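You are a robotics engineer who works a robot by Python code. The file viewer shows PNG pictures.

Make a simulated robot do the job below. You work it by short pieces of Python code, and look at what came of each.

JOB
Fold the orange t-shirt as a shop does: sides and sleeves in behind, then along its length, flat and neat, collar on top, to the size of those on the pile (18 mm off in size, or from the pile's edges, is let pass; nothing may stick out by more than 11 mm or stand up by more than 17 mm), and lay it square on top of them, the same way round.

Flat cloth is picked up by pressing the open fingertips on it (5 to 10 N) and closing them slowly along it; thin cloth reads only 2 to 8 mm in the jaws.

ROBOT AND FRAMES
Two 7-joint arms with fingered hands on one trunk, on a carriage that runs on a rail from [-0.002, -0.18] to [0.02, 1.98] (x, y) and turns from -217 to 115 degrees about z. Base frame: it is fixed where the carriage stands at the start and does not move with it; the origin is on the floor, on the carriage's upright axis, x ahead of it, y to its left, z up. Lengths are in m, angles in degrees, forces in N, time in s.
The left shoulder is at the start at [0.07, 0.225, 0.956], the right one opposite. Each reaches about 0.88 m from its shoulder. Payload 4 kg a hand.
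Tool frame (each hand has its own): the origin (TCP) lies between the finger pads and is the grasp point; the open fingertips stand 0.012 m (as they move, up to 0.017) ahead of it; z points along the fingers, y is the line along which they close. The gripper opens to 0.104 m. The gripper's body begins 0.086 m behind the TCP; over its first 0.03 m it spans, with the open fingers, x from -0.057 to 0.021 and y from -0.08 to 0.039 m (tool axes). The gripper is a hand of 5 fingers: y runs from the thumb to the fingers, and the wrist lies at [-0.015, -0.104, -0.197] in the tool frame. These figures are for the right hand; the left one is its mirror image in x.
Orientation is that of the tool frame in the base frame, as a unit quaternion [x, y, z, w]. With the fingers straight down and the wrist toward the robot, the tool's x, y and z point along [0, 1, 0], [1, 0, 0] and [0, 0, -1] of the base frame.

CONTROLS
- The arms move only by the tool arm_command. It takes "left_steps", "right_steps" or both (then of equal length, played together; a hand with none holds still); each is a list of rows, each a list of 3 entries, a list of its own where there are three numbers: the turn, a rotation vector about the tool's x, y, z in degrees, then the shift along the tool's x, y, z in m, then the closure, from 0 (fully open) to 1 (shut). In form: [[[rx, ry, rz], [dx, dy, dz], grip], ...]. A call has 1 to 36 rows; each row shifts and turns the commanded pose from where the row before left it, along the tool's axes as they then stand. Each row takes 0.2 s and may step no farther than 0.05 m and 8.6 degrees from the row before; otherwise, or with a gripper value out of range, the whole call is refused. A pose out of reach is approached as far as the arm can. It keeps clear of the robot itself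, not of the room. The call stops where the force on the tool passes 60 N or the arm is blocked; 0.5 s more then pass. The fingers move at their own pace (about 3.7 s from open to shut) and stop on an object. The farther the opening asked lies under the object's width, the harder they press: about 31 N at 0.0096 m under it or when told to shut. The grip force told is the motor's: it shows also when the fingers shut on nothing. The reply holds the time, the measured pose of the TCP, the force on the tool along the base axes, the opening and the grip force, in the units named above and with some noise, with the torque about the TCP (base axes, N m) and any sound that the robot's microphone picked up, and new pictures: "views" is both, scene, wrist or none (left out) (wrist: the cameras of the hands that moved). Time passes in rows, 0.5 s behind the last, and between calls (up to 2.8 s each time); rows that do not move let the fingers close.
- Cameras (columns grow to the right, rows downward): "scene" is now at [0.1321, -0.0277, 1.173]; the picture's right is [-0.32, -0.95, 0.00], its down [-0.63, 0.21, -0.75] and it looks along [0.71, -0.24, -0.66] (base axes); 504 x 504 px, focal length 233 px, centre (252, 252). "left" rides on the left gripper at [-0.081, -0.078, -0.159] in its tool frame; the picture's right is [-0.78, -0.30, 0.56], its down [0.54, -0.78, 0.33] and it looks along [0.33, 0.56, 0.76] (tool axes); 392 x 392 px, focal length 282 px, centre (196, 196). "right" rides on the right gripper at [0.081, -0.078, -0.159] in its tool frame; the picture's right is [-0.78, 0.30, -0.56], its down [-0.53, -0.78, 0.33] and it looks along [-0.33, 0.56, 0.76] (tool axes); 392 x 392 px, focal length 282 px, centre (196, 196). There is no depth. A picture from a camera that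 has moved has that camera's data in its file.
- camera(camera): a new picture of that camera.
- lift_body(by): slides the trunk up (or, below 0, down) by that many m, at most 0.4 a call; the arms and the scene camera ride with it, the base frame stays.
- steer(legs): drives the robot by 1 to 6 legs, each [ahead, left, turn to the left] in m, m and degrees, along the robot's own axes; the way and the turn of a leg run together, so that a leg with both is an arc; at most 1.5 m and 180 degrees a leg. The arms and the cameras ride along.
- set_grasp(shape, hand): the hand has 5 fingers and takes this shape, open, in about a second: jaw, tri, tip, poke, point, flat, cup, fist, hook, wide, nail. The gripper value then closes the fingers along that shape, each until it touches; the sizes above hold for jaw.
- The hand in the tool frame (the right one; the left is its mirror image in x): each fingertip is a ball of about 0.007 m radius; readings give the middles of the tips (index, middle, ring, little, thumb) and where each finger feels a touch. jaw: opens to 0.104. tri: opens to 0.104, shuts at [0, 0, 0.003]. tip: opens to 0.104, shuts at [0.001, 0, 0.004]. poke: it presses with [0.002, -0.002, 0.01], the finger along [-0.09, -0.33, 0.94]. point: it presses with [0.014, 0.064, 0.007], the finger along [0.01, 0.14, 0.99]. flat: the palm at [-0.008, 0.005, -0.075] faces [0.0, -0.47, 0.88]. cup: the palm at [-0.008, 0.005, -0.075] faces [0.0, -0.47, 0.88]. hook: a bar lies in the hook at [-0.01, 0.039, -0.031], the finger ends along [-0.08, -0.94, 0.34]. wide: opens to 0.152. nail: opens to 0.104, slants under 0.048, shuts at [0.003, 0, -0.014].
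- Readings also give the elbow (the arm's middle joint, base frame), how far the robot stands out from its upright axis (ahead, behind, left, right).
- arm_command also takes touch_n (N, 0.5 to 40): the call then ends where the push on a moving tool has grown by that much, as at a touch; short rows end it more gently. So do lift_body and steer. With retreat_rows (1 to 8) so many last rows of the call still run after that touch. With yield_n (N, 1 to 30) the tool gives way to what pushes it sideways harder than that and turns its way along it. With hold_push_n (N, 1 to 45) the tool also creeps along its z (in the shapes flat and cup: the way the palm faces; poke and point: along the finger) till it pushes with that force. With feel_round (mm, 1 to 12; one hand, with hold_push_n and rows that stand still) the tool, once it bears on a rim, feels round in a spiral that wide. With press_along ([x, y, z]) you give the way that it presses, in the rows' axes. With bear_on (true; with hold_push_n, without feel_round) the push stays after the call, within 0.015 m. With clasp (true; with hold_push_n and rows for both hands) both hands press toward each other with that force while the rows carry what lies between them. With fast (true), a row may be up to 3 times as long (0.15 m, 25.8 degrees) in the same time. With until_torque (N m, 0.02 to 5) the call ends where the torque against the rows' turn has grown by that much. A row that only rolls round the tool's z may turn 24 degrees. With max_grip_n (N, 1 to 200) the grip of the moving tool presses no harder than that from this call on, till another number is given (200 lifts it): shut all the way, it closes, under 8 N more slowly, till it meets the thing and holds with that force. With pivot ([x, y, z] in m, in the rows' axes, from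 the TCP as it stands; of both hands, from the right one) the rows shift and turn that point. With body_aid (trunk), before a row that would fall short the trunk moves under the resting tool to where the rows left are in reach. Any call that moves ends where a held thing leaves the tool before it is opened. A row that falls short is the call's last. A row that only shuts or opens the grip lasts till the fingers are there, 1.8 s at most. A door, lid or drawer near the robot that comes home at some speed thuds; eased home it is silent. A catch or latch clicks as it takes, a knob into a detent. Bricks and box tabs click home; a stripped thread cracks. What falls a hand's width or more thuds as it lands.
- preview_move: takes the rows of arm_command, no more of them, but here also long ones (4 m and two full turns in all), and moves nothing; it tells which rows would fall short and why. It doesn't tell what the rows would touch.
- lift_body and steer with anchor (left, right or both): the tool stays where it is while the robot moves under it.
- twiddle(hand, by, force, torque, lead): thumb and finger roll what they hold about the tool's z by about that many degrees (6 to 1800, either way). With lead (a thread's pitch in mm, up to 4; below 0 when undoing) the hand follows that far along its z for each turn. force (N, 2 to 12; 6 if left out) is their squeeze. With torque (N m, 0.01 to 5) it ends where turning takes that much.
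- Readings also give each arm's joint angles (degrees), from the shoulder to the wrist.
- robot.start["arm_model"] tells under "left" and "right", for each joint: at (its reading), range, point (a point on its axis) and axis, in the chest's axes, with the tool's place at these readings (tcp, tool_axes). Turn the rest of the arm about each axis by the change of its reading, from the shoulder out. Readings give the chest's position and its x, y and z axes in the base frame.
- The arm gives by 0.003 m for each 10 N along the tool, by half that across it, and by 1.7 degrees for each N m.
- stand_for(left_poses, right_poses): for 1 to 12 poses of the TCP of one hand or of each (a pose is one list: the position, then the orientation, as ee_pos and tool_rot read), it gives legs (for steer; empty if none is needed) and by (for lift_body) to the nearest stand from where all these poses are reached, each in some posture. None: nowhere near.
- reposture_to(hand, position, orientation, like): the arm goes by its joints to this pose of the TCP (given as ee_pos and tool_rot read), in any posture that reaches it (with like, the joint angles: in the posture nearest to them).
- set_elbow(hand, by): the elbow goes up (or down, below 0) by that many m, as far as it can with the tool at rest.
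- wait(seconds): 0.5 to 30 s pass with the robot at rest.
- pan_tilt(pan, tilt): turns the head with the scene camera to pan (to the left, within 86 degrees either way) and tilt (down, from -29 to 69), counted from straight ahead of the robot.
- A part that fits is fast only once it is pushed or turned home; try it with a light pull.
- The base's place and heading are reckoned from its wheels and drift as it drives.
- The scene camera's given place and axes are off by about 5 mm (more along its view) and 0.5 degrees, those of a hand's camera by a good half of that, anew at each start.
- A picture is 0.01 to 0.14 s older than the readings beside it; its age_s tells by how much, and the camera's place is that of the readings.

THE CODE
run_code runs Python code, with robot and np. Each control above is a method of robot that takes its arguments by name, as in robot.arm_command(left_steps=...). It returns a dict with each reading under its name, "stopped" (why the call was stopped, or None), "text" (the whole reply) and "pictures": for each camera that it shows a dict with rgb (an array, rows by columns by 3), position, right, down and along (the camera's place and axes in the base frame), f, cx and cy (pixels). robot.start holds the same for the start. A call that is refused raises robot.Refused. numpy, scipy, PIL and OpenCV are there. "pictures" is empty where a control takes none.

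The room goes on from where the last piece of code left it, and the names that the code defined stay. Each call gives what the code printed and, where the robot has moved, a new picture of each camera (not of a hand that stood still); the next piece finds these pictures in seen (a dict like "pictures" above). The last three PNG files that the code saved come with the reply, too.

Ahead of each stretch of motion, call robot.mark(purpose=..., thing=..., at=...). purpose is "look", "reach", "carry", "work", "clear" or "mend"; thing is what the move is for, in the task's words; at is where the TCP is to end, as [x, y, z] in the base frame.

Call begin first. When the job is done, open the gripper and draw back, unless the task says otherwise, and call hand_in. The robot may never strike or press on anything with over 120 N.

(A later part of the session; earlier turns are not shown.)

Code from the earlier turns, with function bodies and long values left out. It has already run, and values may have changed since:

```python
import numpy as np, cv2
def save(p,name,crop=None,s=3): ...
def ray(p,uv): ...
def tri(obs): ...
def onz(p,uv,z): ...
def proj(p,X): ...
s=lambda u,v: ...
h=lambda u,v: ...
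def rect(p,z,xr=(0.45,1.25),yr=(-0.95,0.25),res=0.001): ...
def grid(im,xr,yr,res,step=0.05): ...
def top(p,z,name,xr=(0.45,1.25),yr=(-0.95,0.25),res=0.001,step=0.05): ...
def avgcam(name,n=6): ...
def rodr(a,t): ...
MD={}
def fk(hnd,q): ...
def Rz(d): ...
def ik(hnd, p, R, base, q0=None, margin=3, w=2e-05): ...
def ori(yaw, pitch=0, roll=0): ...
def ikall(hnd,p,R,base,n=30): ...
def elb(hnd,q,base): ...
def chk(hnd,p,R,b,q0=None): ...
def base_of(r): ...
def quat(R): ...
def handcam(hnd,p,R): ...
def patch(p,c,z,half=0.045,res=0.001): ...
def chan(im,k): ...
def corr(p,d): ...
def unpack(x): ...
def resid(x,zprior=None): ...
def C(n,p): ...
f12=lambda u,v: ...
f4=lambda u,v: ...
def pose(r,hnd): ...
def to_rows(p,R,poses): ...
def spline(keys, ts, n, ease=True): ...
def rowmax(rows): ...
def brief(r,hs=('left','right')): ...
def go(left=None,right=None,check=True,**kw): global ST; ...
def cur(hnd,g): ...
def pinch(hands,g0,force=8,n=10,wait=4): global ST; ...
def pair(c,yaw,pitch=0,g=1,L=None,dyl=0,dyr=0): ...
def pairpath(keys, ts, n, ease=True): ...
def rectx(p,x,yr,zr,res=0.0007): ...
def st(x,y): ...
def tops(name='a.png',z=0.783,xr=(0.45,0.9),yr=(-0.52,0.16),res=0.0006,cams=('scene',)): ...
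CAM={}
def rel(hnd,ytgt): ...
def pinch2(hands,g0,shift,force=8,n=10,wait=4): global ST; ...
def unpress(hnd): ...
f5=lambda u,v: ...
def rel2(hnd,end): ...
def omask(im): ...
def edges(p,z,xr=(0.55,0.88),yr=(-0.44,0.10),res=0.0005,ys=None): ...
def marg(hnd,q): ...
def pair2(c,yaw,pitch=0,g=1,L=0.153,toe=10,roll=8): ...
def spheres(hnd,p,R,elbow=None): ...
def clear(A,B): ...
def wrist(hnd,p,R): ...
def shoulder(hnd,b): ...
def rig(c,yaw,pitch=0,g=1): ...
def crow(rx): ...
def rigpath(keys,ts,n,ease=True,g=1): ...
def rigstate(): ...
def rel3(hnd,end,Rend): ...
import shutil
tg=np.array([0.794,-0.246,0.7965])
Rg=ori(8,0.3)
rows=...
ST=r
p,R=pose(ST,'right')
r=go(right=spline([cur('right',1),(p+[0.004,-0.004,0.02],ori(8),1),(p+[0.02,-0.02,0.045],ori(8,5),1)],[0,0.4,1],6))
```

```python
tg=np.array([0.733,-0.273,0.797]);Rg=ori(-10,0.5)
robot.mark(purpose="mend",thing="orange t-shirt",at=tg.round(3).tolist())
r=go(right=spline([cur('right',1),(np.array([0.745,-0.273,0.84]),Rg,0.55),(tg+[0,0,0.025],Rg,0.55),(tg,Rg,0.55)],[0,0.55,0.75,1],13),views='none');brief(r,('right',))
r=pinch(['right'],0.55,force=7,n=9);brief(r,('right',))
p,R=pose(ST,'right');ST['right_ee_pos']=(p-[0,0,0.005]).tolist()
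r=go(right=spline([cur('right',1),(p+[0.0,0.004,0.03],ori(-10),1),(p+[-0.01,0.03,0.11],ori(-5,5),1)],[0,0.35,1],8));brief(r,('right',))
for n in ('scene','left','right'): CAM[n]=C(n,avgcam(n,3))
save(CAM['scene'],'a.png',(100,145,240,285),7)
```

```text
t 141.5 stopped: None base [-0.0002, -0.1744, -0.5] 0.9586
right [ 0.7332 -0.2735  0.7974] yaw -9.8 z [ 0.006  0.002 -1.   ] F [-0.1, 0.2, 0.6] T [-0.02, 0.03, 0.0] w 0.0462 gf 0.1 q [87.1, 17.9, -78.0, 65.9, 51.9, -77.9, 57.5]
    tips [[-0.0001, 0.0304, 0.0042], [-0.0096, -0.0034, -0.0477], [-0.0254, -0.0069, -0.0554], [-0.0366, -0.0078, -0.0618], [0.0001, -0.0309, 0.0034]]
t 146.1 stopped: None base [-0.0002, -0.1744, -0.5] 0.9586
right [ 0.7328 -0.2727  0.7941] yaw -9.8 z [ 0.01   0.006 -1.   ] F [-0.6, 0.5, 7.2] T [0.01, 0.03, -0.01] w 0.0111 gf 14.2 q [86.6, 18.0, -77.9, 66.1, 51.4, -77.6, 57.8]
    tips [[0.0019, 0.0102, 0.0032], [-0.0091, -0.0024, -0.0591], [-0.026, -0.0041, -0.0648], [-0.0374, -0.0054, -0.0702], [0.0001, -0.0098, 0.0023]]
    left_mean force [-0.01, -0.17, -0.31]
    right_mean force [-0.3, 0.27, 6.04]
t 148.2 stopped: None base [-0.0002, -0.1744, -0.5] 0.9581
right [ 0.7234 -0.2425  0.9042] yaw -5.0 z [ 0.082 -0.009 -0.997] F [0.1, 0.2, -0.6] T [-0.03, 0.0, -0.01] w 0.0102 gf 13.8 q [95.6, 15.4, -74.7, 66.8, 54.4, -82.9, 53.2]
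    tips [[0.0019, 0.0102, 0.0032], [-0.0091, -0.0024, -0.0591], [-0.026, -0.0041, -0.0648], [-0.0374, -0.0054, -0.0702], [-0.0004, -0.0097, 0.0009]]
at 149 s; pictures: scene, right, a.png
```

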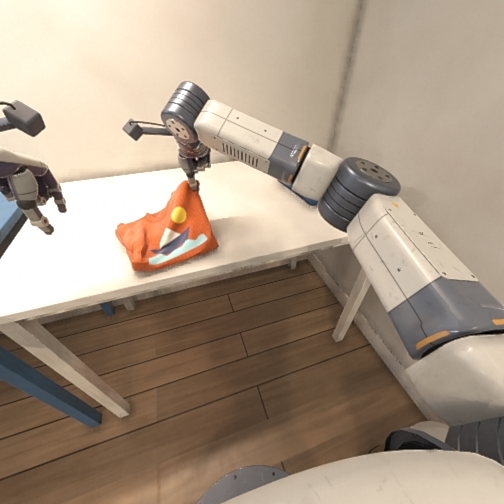

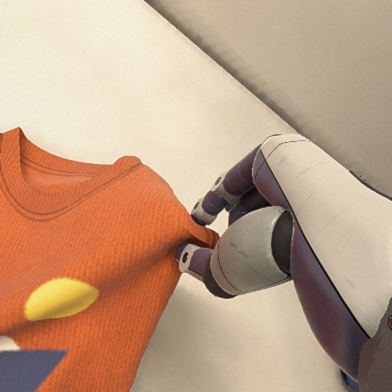

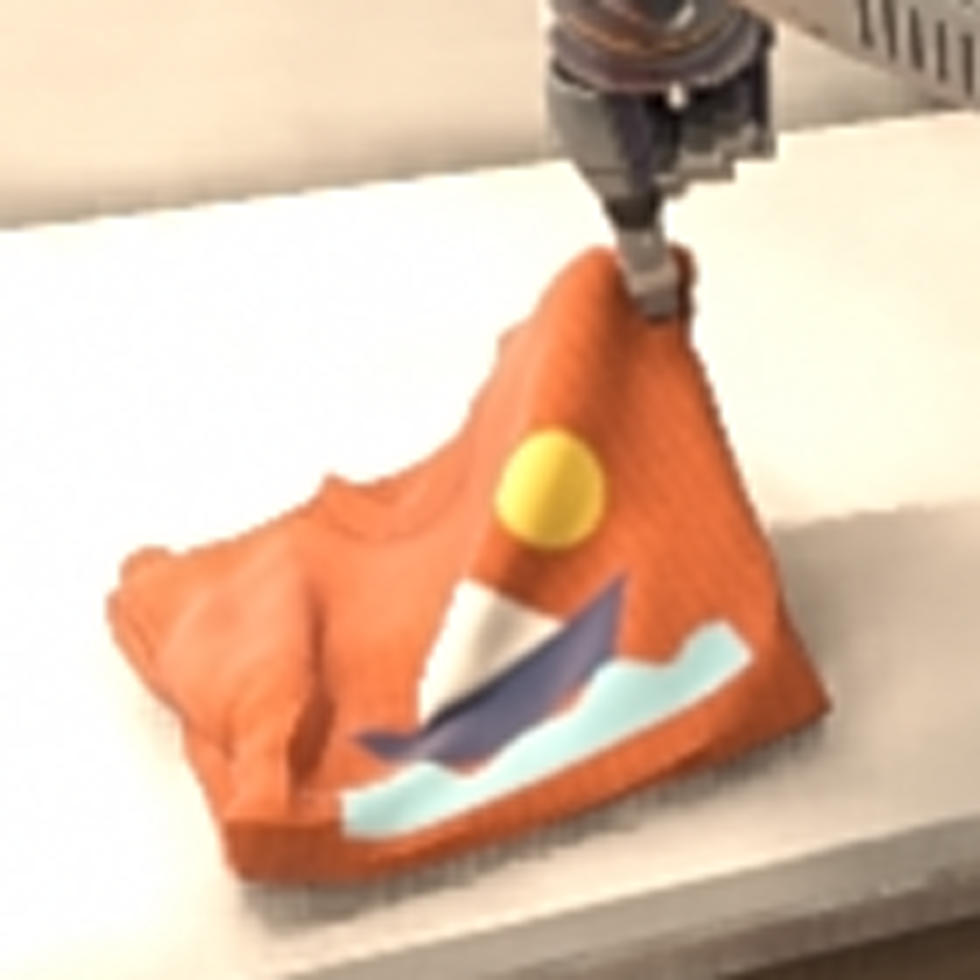

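```python
print(ST.keys())
for c in ['scene','right','left']:
    p=robot.camera(camera=c)['pictures'][c]
    from PIL import Image
    Image.fromarray(p['rgb']).resize((900,900),Image.LANCZOS).save({'scene':'a','right':'b','left':'c'}[c]+'.png')
```

```text
dict_keys(['stopped', 'text', 'clock', 'left_ee_pos', 'left_tool_rot', 'left_wrist_force', 'left_wrist_torque', 'left_width', 'left_grasp_force', 'left_shape', 'left_fingertips', 'left_joint angles', 'left_elbow', 'right_ee_pos', 'right_tool_rot', 'right_wrist_force', 'right_wrist_torque', 'right_width', 'right_grasp_force', 'right_shape', 'right_fingertips', 'right_joint angles', 'right_elbow', "right joints allow a turn about the tool's z of", 'trunk travel left (down, up)', 'robot x, y, heading', 'stands out', 'chest position', 'chest axes', 'head pan, tilt', 'pictures'])
at 149 s; pictures: a.png, b.png, c.png
```

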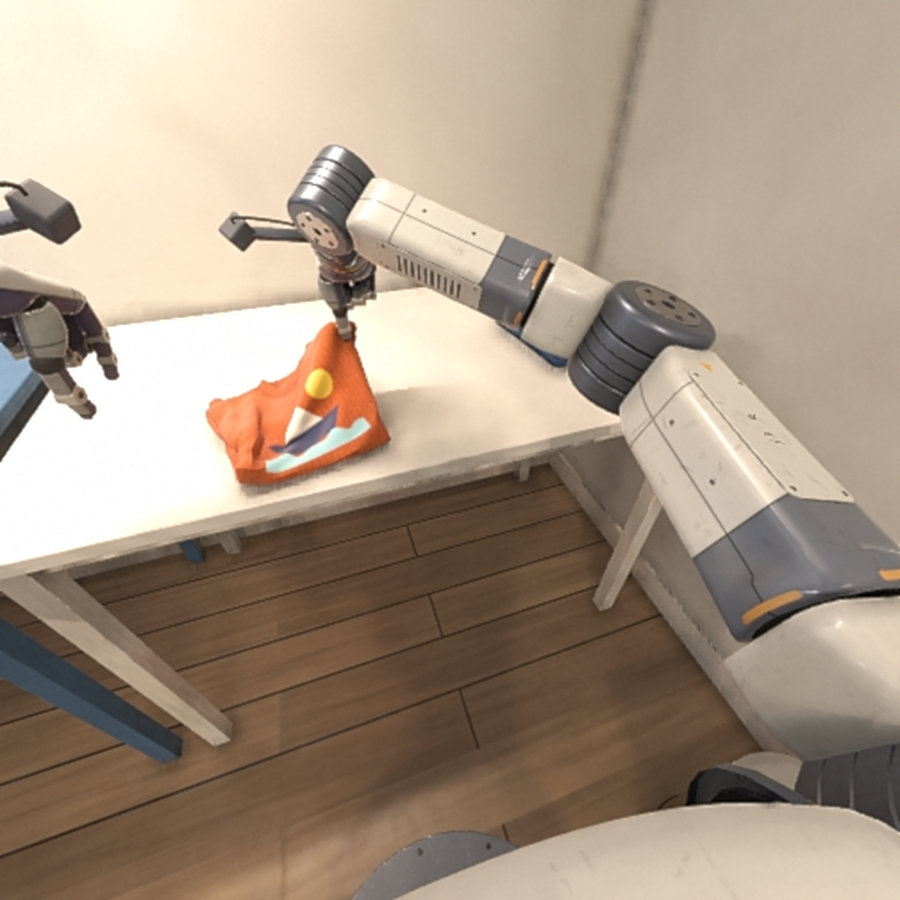

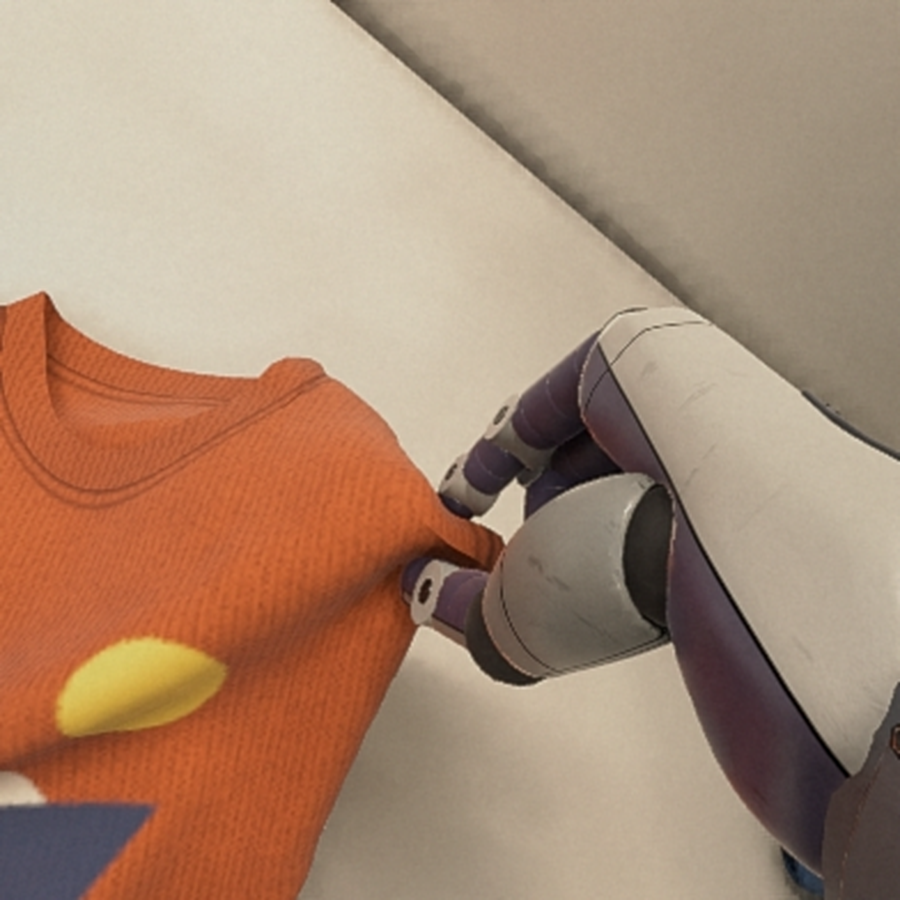

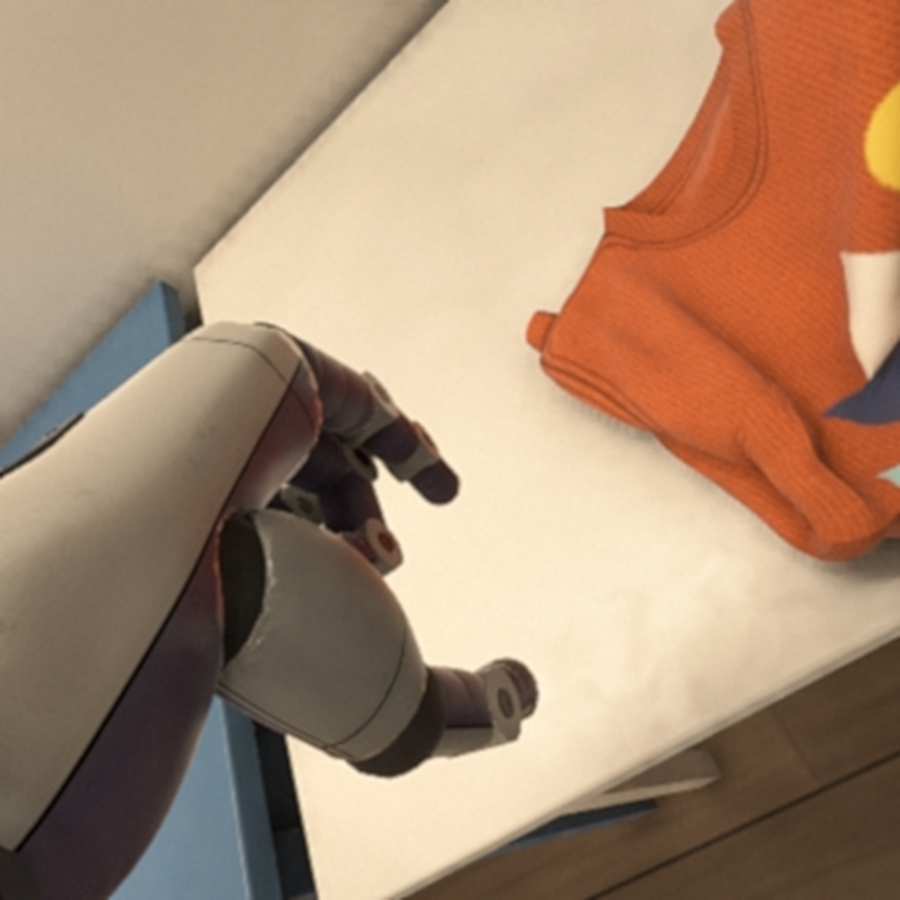

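```python
print(ST['trunk travel left (down, up)'],ST['stands out'])
robot.mark(purpose='mend',thing='orange t-shirt',at=[0.723,-0.2425,1.154])
ST=robot.lift_body(by=0.25);brief(ST)
for c,f in [('scene','a'),('right','b'),('left','c')]:
    CAM[c]=C(c,avgcam(c,3))
save(CAM['scene'],'a.png',crop=(50,60,330,340),s=3.5);save(CAM['right'],'b.png',s=2.3);save(CAM['left'],'c.png',s=2.3)
```

```text
[-0.454, 0.486] [0.76, 0.23, 2.38, 0.37]
t 152.3 stopped: None base [-0.0001, -0.1744, -0.5] 1.2085
left [0.5802 0.0198 1.1983] yaw -4.9 z [ 0.006 -0.    -1.   ] F [0.0, -0.3, -0.2] T [0.04, -0.02, 0.02] w 0.0507 gf 0.1 q [107.2, 48.0, -80.0, 101.9, 77.6, -85.6, 49.3]
    tips [[0.0001, 0.0332, 0.0042], [0.0093, -0.0044, -0.0472], [0.0243, -0.0069, -0.0549], [0.0362, -0.0086, -0.0617], [-0.0005, -0.0336, 0.0032]]
right [ 0.7244 -0.2425  1.1526] yaw -5.0 z [ 0.082 -0.009 -0.997] F [0.3, 0.3, -1.0] T [-0.06, 0.0, -0.03] w 0.0102 gf 14.5 q [95.7, 15.4, -75.1, 66.8, 54.6, -82.6, 53.4]
    tips [[0.0019, 0.0102, 0.0032], [-0.0091, -0.0024, -0.0591], [-0.026, -0.0041, -0.0648], [-0.0374, -0.0054, -0.0702], [-0.0004, -0.0097, 0.0009]]
at 153 s; pictures: scene, right, left, a.png, b.png, c.png
```

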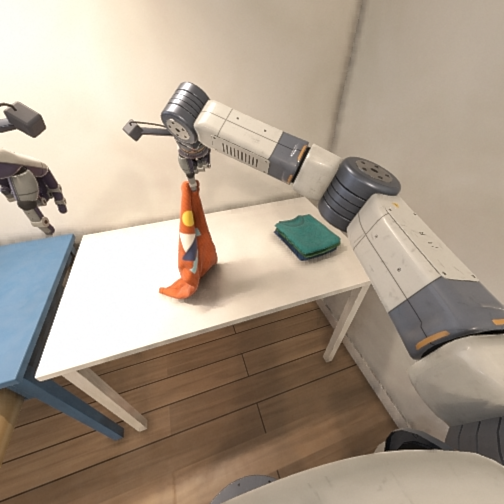

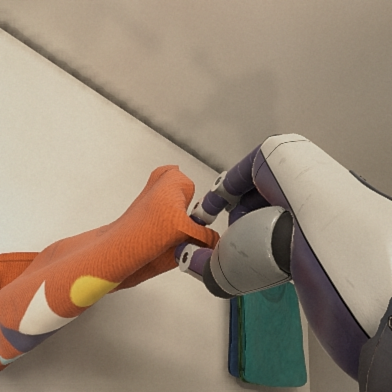

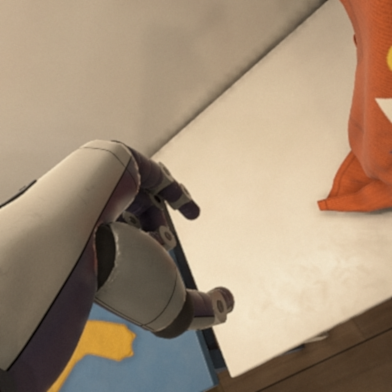

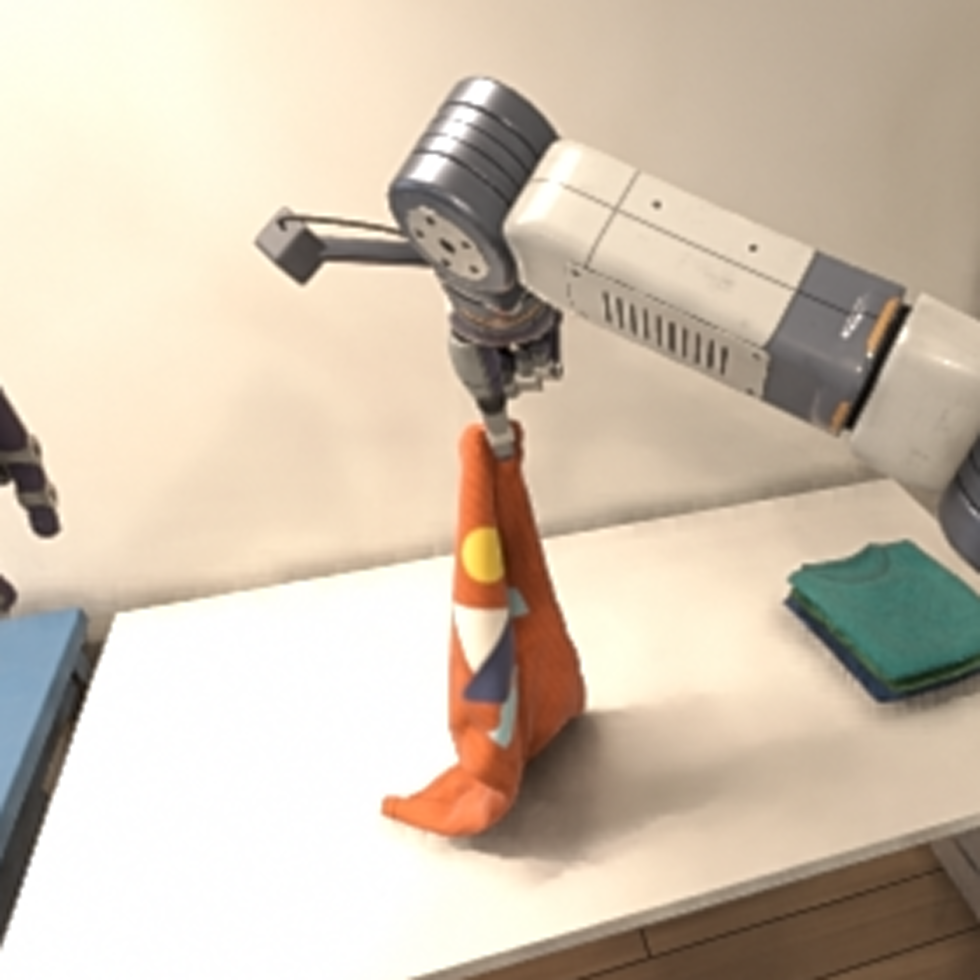

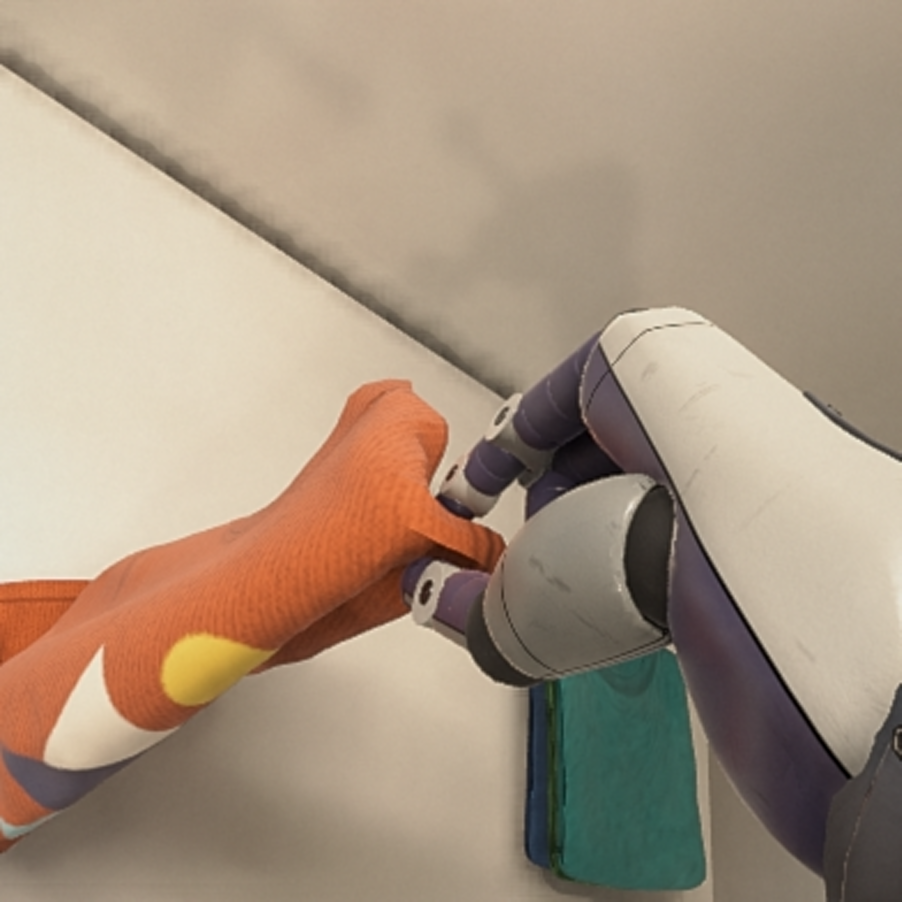

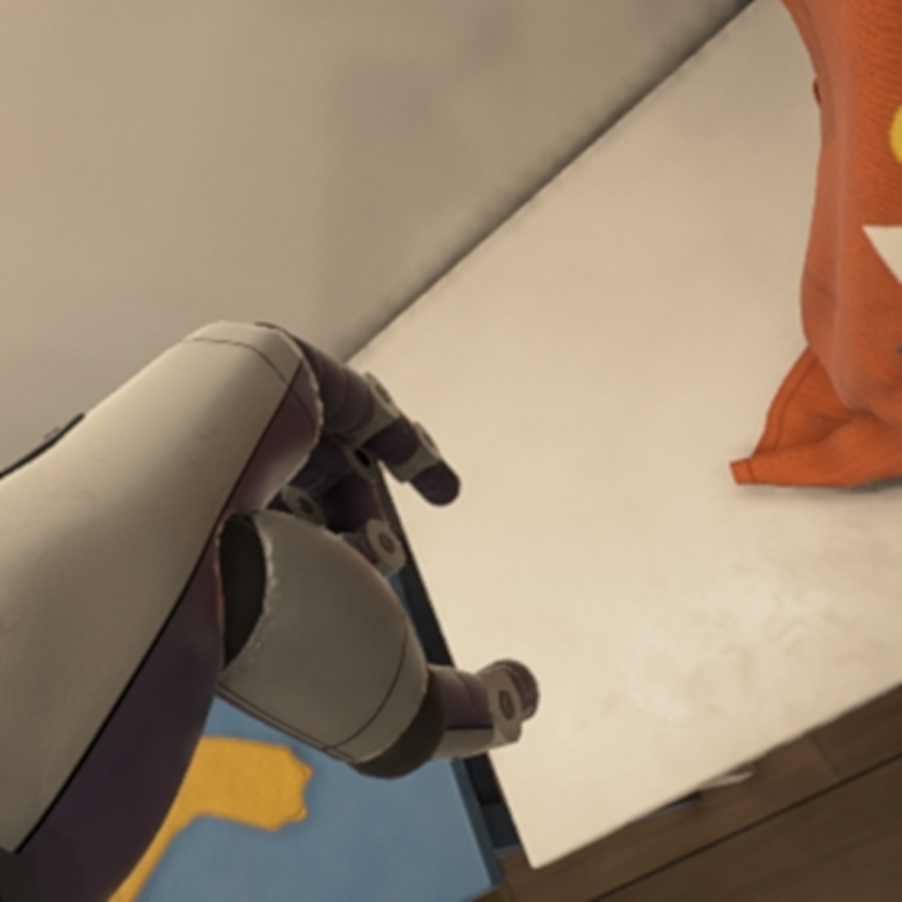

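```python
b=base_of(ST);q0=ST['right_joint angles']
for p,yaw,pit in [((0.70,-0.15,1.36),55,20),((0.70,-0.15,1.36),55,35),((0.68,-0.2,1.36),60,30),((0.72,-0.2,1.36),45,30),((0.72,-0.2,1.36),70,10),((0.72,-0.24,1.36),70,30)]:
    q,e=ik('right',p,ori(yaw,pit),b,q0);print(p,yaw,pit,q.round(),round(e,4))
print(MD['right']['rg'].T,MD['left']['rg'].T)
print(tri([(CAM['scene'],(50+385/3.5,60+803/3.5)),(CAM['left'],(733/2.3,470/2.3))]))
```

```text
(0.7, -0.15, 1.36) 55 20 [106.   4. -47.  39.  84. -75. -19.] 0.0
(0.7, -0.15, 1.36) 55 35 [ 95.  13. -45.  60.  84. -62. -13.] 0.0
(0.68, -0.2, 1.36) 60 30 [ 96.  16. -40.  58.  89. -73. -19.] 0.0
(0.72, -0.2, 1.36) 45 30 [ 99.  16. -50.  58.  79. -64.  -6.] 0.0
(0.72, -0.2, 1.36) 70 10 [116.  -3. -52.   7.  96. -86. -50.] 0.0283
(0.72, -0.24, 1.36) 70 30 [108.   6. -34.  16.  95. -84. -53.] 0.0002
[[ -66.  -23. -147.    2. -164. -115. -172.]
 [ 170.  147.  147.  144.  164.  115.  172.]] [[ -66.  -23. -147.    2. -164. -115. -172.]
 [ 170.  147.  147.  144.  164.  115.  172.]]
(array([ 0.72678587, -0.06393444,  0.79077308]), [np.float64(0.0004037694010309963), np.float64(0.000403769401030928)])
at 153 s; pictures: none, as the robot has not moved
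```

```python
tgt=np.array([0.70,-0.17,1.36])
robot.mark(purpose='mend',thing='orange t-shirt',at=tgt.tolist())
P=spline([cur('right',1),(tgt,ori(55,25),1)],[0,1],14)
go(right=P);brief(ST)
for c in ['scene','right','left']:
    CAM[c]=C(c,avgcam(c,4))
save(CAM['scene'],'a.png',crop=(90,40,290,320),s=4);save(CAM['right'],'b.png',s=2.3);save(CAM['left'],'c.png',s=2.3)
```

```text
t 155.9 stopped: None base [-0.0002, -0.1744, -0.5] 1.209
left [0.5796 0.0197 1.1993] yaw -4.9 z [ 0.006 -0.    -1.   ] F [-0.1, 0.0, 0.1] T [0.0, -0.01, 0.01] w 0.0507 gf 0.1 q [107.2, 48.0, -80.0, 101.8, 77.6, -85.6, 49.3]
    tips [[0.0001, 0.0332, 0.0042], [0.0093, -0.0044, -0.0472], [0.0243, -0.0069, -0.0549], [0.0362, -0.0086, -0.0617], [-0.0005, -0.0336, 0.0032]]
right [ 0.6979 -0.17    1.3608] yaw 55.5 z [ 0.247  0.346 -0.905] F [0.1, 0.1, -0.8] T [-0.02, 0.0, 0.0] w 0.0087 gf 14.2 q [102.9, 11.2, -50.6, 49.1, 89.1, -70.0, -16.9]
    tips [[0.0017, 0.0103, 0.004], [-0.0091, -0.0024, -0.0591], [-0.026, -0.0041, -0.0648], [-0.0374, -0.0054, -0.0702], [0.0014, -0.0079, 0.0015]]
at 157 s; pictures: scene, right, a.png, b.png, c.png
```

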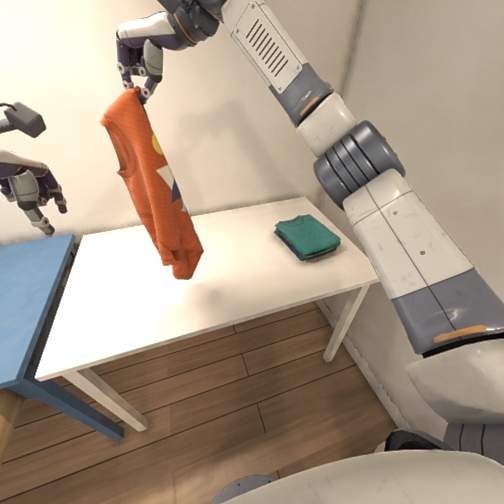

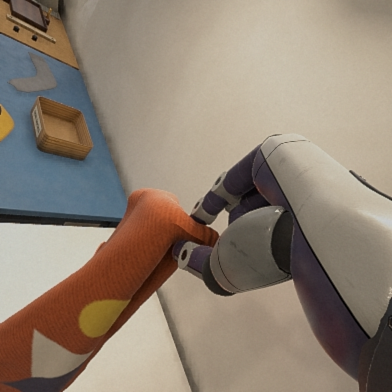

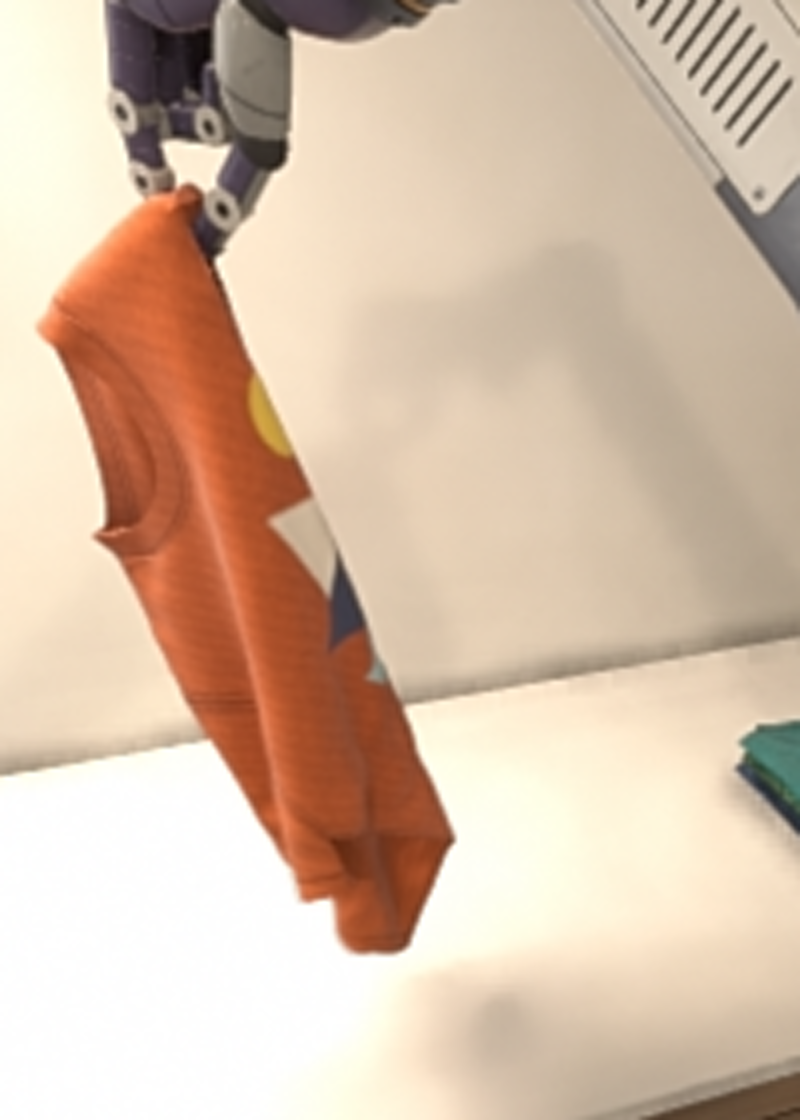

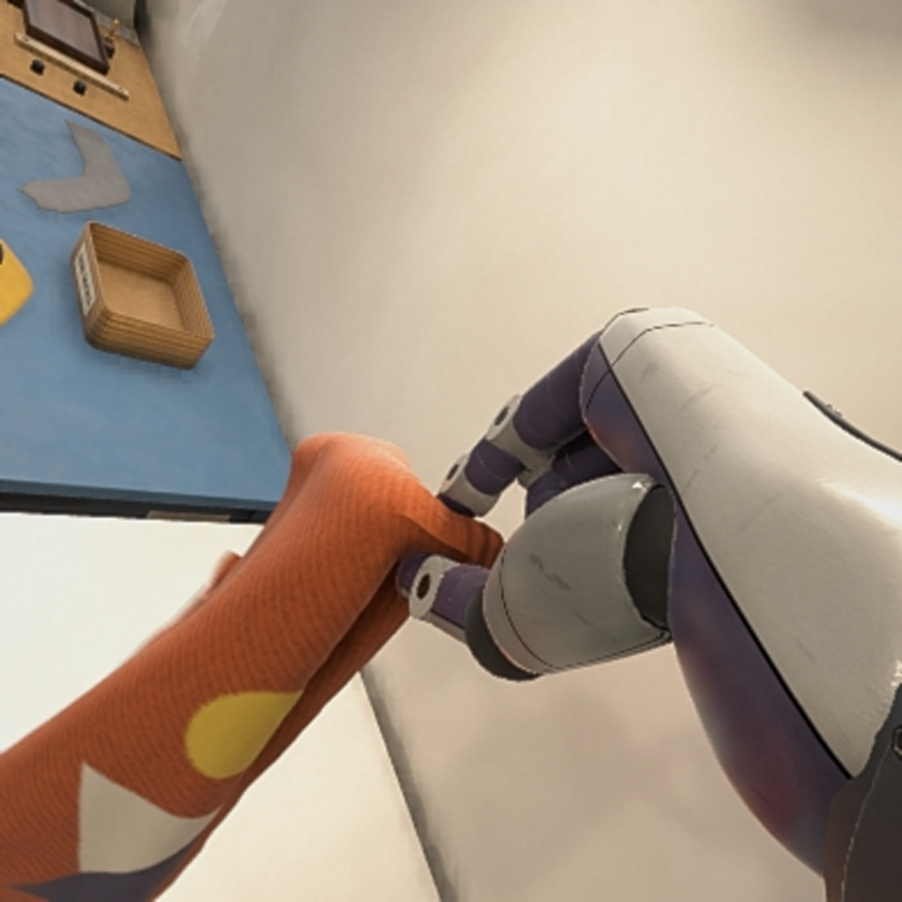

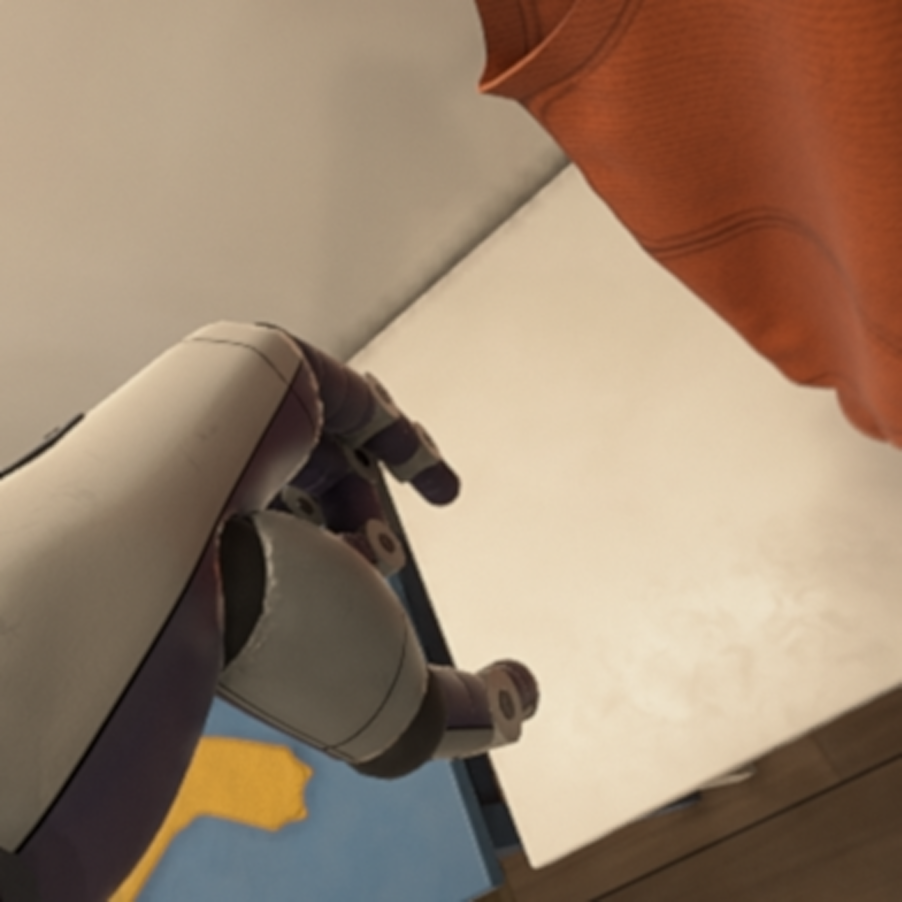

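```python
for c in ['scene','left']:
    CAM[c]=C(c,avgcam(c,6))
save(CAM['scene'],'a.png',crop=(100,150,220,290),s=8);save(CAM['left'],'b.png',crop=(190,0,392,210),s=5)
```

```text
at 157 s; pictures: a.png, b.png
```

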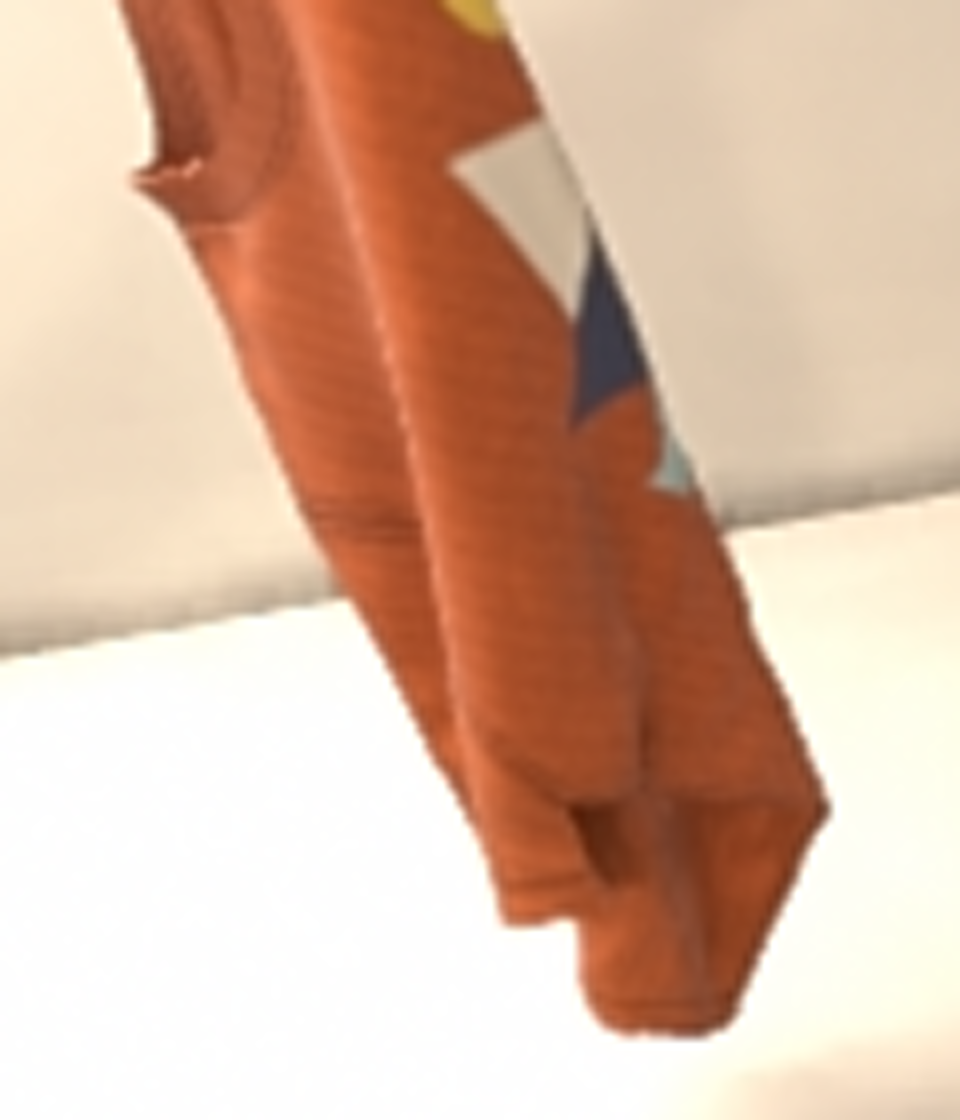

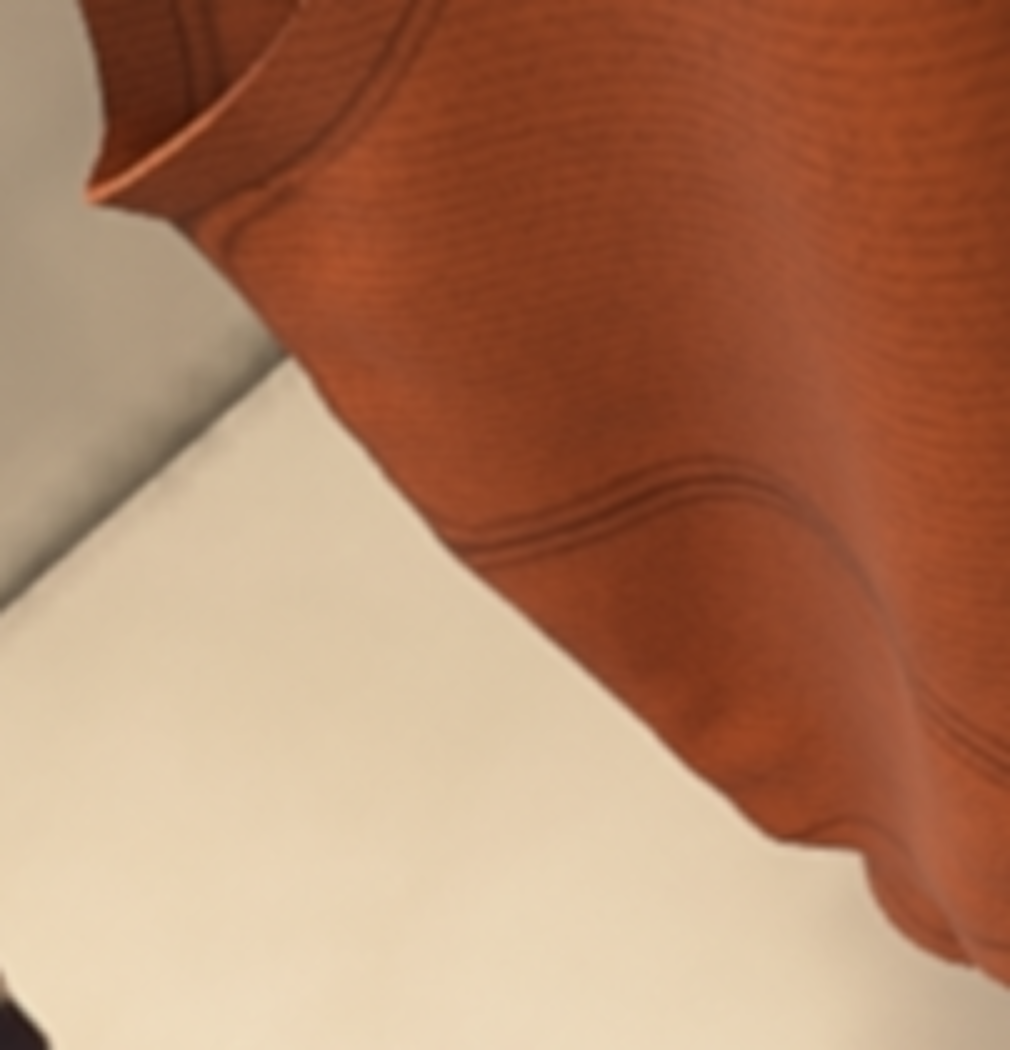

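```python
S=lambda u,v:(CAM['scene'],(100+u/8,150+v/8));L=lambda u,v:(CAM['left'],(190+u/5,v/5))
print('collar tip',tri([S(135,181),L(90,195)]))
print('neck base',tri([S(180,228),L(180,222)]))
print('shoulder',tri([S(315,522),L(452,552)]))
# seam points: intersect left-camera rays with the scene's seam line by epipolar matching
def epi(a,pts):
    best=None
    for (u0,v0),(u1,v1) in zip(pts[:-1],pts[1:]):
        for w in np.linspace(0,1,21):
            X,e=tri([a,S(u0+(u1-u0)*w,v0+(v1-v0)*w)])
            if best is None or e[0]<best[1]: best=(X.round(4),round(e[0],4),(u0+(u1-u0)*w,v0+(v1-v0)*w))
    return best
for uv in [(520,548),(600,520),(660,493),(720,485),(780,500),(830,545)]:
    print(uv,epi(L(*uv),[(315,522),(370,523),(420,528),(470,535)]))
# project scene pts
for X in [(0.71,-0.11,1.05),(0.74,-0.11,1.05)]: print(proj(CAM['scene'],X),proj(CAM['left'],X))
print(CAM['scene']['position'],CAM['left']['position'])
```

```text
collar tip (array([ 0.7453026 , -0.07195399,  1.20390135]), [np.float64(0.0002613258398569104), np.float64(0.0002613258398569396)])
neck base (array([ 0.73709579, -0.0809638 ,  1.19187841]), [np.float64(0.00033791966509811845), np.float64(0.00033791966509811027)])
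shoulder (array([ 0.71753458, -0.08970598,  1.09675492]), [np.float64(0.0006941628796021456), np.float64(0.0006941628796021223)])
(520, 548) (array([ 0.6961, -0.0973,  1.1086]), np.float64(0.0001), (np.float64(326.0), np.float64(522.2)))
(600, 520) (array([ 0.6865, -0.1105,  1.1114]), np.float64(0.0), (np.float64(367.25), np.float64(522.95)))
(660, 493) (array([ 0.6844, -0.1219,  1.1089]), np.float64(0.0001), (np.float64(407.5), np.float64(526.75)))
(720, 485) (array([ 0.6743, -0.1286,  1.1126]), np.float64(0.0), (np.float64(427.5), np.float64(529.05)))
(780, 500) (array([ 0.6545, -0.1286,  1.1252]), np.float64(0.0), (np.float64(417.5), np.float64(527.75)))
(830, 545) (array([ 0.6299, -0.1221,  1.143 ]), np.float64(0.0), (np.float64(377.5), np.float64(523.75)))
[152.47733143 229.88718643] [311.01997587 123.75237527]
[152.18812984 223.98953981] [296.86537331 110.05605458]
[ 0.12614656 -0.2001656   1.43285709] [ 0.49701379 -0.05198987  1.35440887]
at 157 s; pictures: none, as the robot has not moved
```

```python
for uv in [(452,552),(520,548),(600,520),(660,493),(720,485),(780,500),(830,545),(880,610),(930,700),(1005,765)]:
    print(uv,[onz(*L(*uv),z).round(3) for z in (1.10,1.09,1.08)])
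for uv in [(315,522),(370,523),(420,528)]:
    print('scene',uv,[onz(*S(*uv),z).round(3) for z in (1.10,1.09,1.08)])
b=base_of(ST);ql=ST['left_joint angles']
for yaw in (-10,-20,-30):
  for roll in (-90,-75,-60):
    for sg in (1,-1):
        R=ori(yaw,0,sg*roll)
        if R[1,2]<0:
            q,e=ik('left',(0.712,-0.112,1.12),R,b,ql);print(yaw,sg*roll,R[:,2].round(2),q.round(),round(e,4))
```

```text
(452, 552) [array([ 0.714, -0.089,  1.1  ]), array([ 0.723, -0.09 ,  1.09 ]), array([ 0.731, -0.092,  1.08 ])]
(520, 548) [array([ 0.703, -0.099,  1.1  ]), array([ 0.711, -0.101,  1.09 ]), array([ 0.719, -0.103,  1.08 ])]
(600, 520) [array([ 0.695, -0.113,  1.1  ]), array([ 0.703, -0.116,  1.09 ]), array([ 0.711, -0.118,  1.08 ])]
(660, 493) [array([ 0.691, -0.124,  1.1  ]), array([ 0.699, -0.127,  1.09 ]), array([ 0.706, -0.13 ,  1.08 ])]
(720, 485) [array([ 0.683, -0.133,  1.1  ]), array([ 0.691, -0.136,  1.09 ]), array([ 0.698, -0.139,  1.08 ])]
(780, 500) [array([ 0.672, -0.137,  1.1  ]), array([ 0.679, -0.14 ,  1.09 ]), array([ 0.686, -0.144,  1.08 ])]
(830, 545) [array([ 0.657, -0.136,  1.1  ]), array([ 0.663, -0.14 ,  1.09 ]), array([ 0.67 , -0.143,  1.08 ])]
(880, 610) [array([ 0.64 , -0.133,  1.1  ]), array([ 0.645, -0.136,  1.09 ]), array([ 0.651, -0.139,  1.08 ])]
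(930, 700) [array([ 0.62 , -0.127,  1.1  ]), array([ 0.625, -0.13 ,  1.09 ]), array([ 0.629, -0.133,  1.08 ])]
(1005, 765) [array([ 0.602, -0.127,  1.1  ]), array([ 0.607, -0.13 ,  1.09 ]), array([ 0.611, -0.133,  1.08 ])]
scene (315, 522) [array([ 0.713, -0.091,  1.1  ]), array([ 0.73 , -0.088,  1.09 ]), array([ 0.748, -0.085,  1.08 ])]
scene (370, 523) [array([ 0.706, -0.108,  1.1  ]), array([ 0.723, -0.105,  1.09 ]), array([ 0.741, -0.103,  1.08 ])]
scene (420, 528) [array([ 0.697, -0.124,  1.1  ]), array([ 0.715, -0.121,  1.09 ]), array([ 0.732, -0.119,  1.08 ])]
-10 90 [-0.17 -0.98 -0.  ] [ 54.  24. -34.  63. 119. -48.  20.] 0.0
-10 75 [-0.17 -0.95 -0.26] [ 63.  30. -46.  66. 112. -47.  25.] 0.0
-10 60 [-0.15 -0.85 -0.5 ] [ 72.  32. -57.  68. 105. -49.  31.] 0.0
-20 90 [-0.34 -0.94 -0.  ] [ 61.  20. -34.  47. 124. -64.  10.] 0.0
-20 75 [-0.33 -0.91 -0.26] [ 67.  23. -43.  51. 118. -62.  12.] 0.0
-20 60 [-0.3  -0.81 -0.5 ] [ 73.  26. -51.  55. 111. -61.  15.] 0.0
-30 90 [-0.5  -0.87 -0.  ] [ 74.  10. -34.  16. 126. -84.  -2.] 0.0001
-30 75 [-0.48 -0.84 -0.26] [ 76.  14. -41.  27. 120. -79.  -1.] 0.0001
-30 60 [-0.43 -0.75 -0.5 ] [ 78.  18. -48.  36. 114. -75.   0.] 0.0
at 157 s; pictures: none, as the robot has not moved
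```

```python
RG=ori(-22,0,82);G=np.array([0.706,-0.113,1.106]);pre=G-0.065*RG[:,2]
robot.mark(purpose='mend',thing='orange t-shirt',at=G.tolist())
P=spline([cur('left',0.5),(np.array([0.68,0.0,1.14]),ori(-15,0,50),0.45),(pre,RG,0.45)],[0,0.6,1],16)
print(rowmax(to_rows(*pose(ST,'left'),P)))
go(left=P);brief(ST)
for c in ['scene','left']:
    CAM[c]=C(c,avgcam(c,4))
save(CAM['scene'],'a.png',crop=(70,130,220,290),s=6);save(CAM['left'],'b.png',s=2.5)
```

```text
(np.float64(6.6), np.float64(0.0145))
t 160.4 stopped: None base [-0.0002, -0.1744, -0.5] 1.2088
left [ 0.7299 -0.0539  1.1148] yaw -22.2 z [-0.375 -0.917 -0.135] F [-0.4, 0.1, -0.5] T [-0.14, -0.04, 0.11] w 0.0567 gf 0.1 q [75.2, 19.9, -50.4, 24.1, 136.6, -75.6, -2.6]
    tips [[-0.0001, 0.0357, 0.0037], [0.0093, -0.0044, -0.0472], [0.0243, -0.0069, -0.0549], [0.0362, -0.0086, -0.0617], [-0.0004, -0.0362, 0.0028]]
right [ 0.6986 -0.1705  1.3601] yaw 55.3 z [ 0.247  0.344 -0.906] F [0.0, 0.0, -0.7] T [-0.01, -0.01, -0.01] w 0.0087 gf 14.3 q [102.9, 11.2, -50.7, 49.2, 89.0, -70.0, -16.7]
    tips [[0.0017, 0.0103, 0.004], [-0.0091, -0.0024, -0.0591], [-0.026, -0.0041, -0.0648], [-0.0374, -0.0054, -0.0702], [0.0014, -0.0079, 0.0015]]
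at 160 s; pictures: scene, left, a.png, b.png
```

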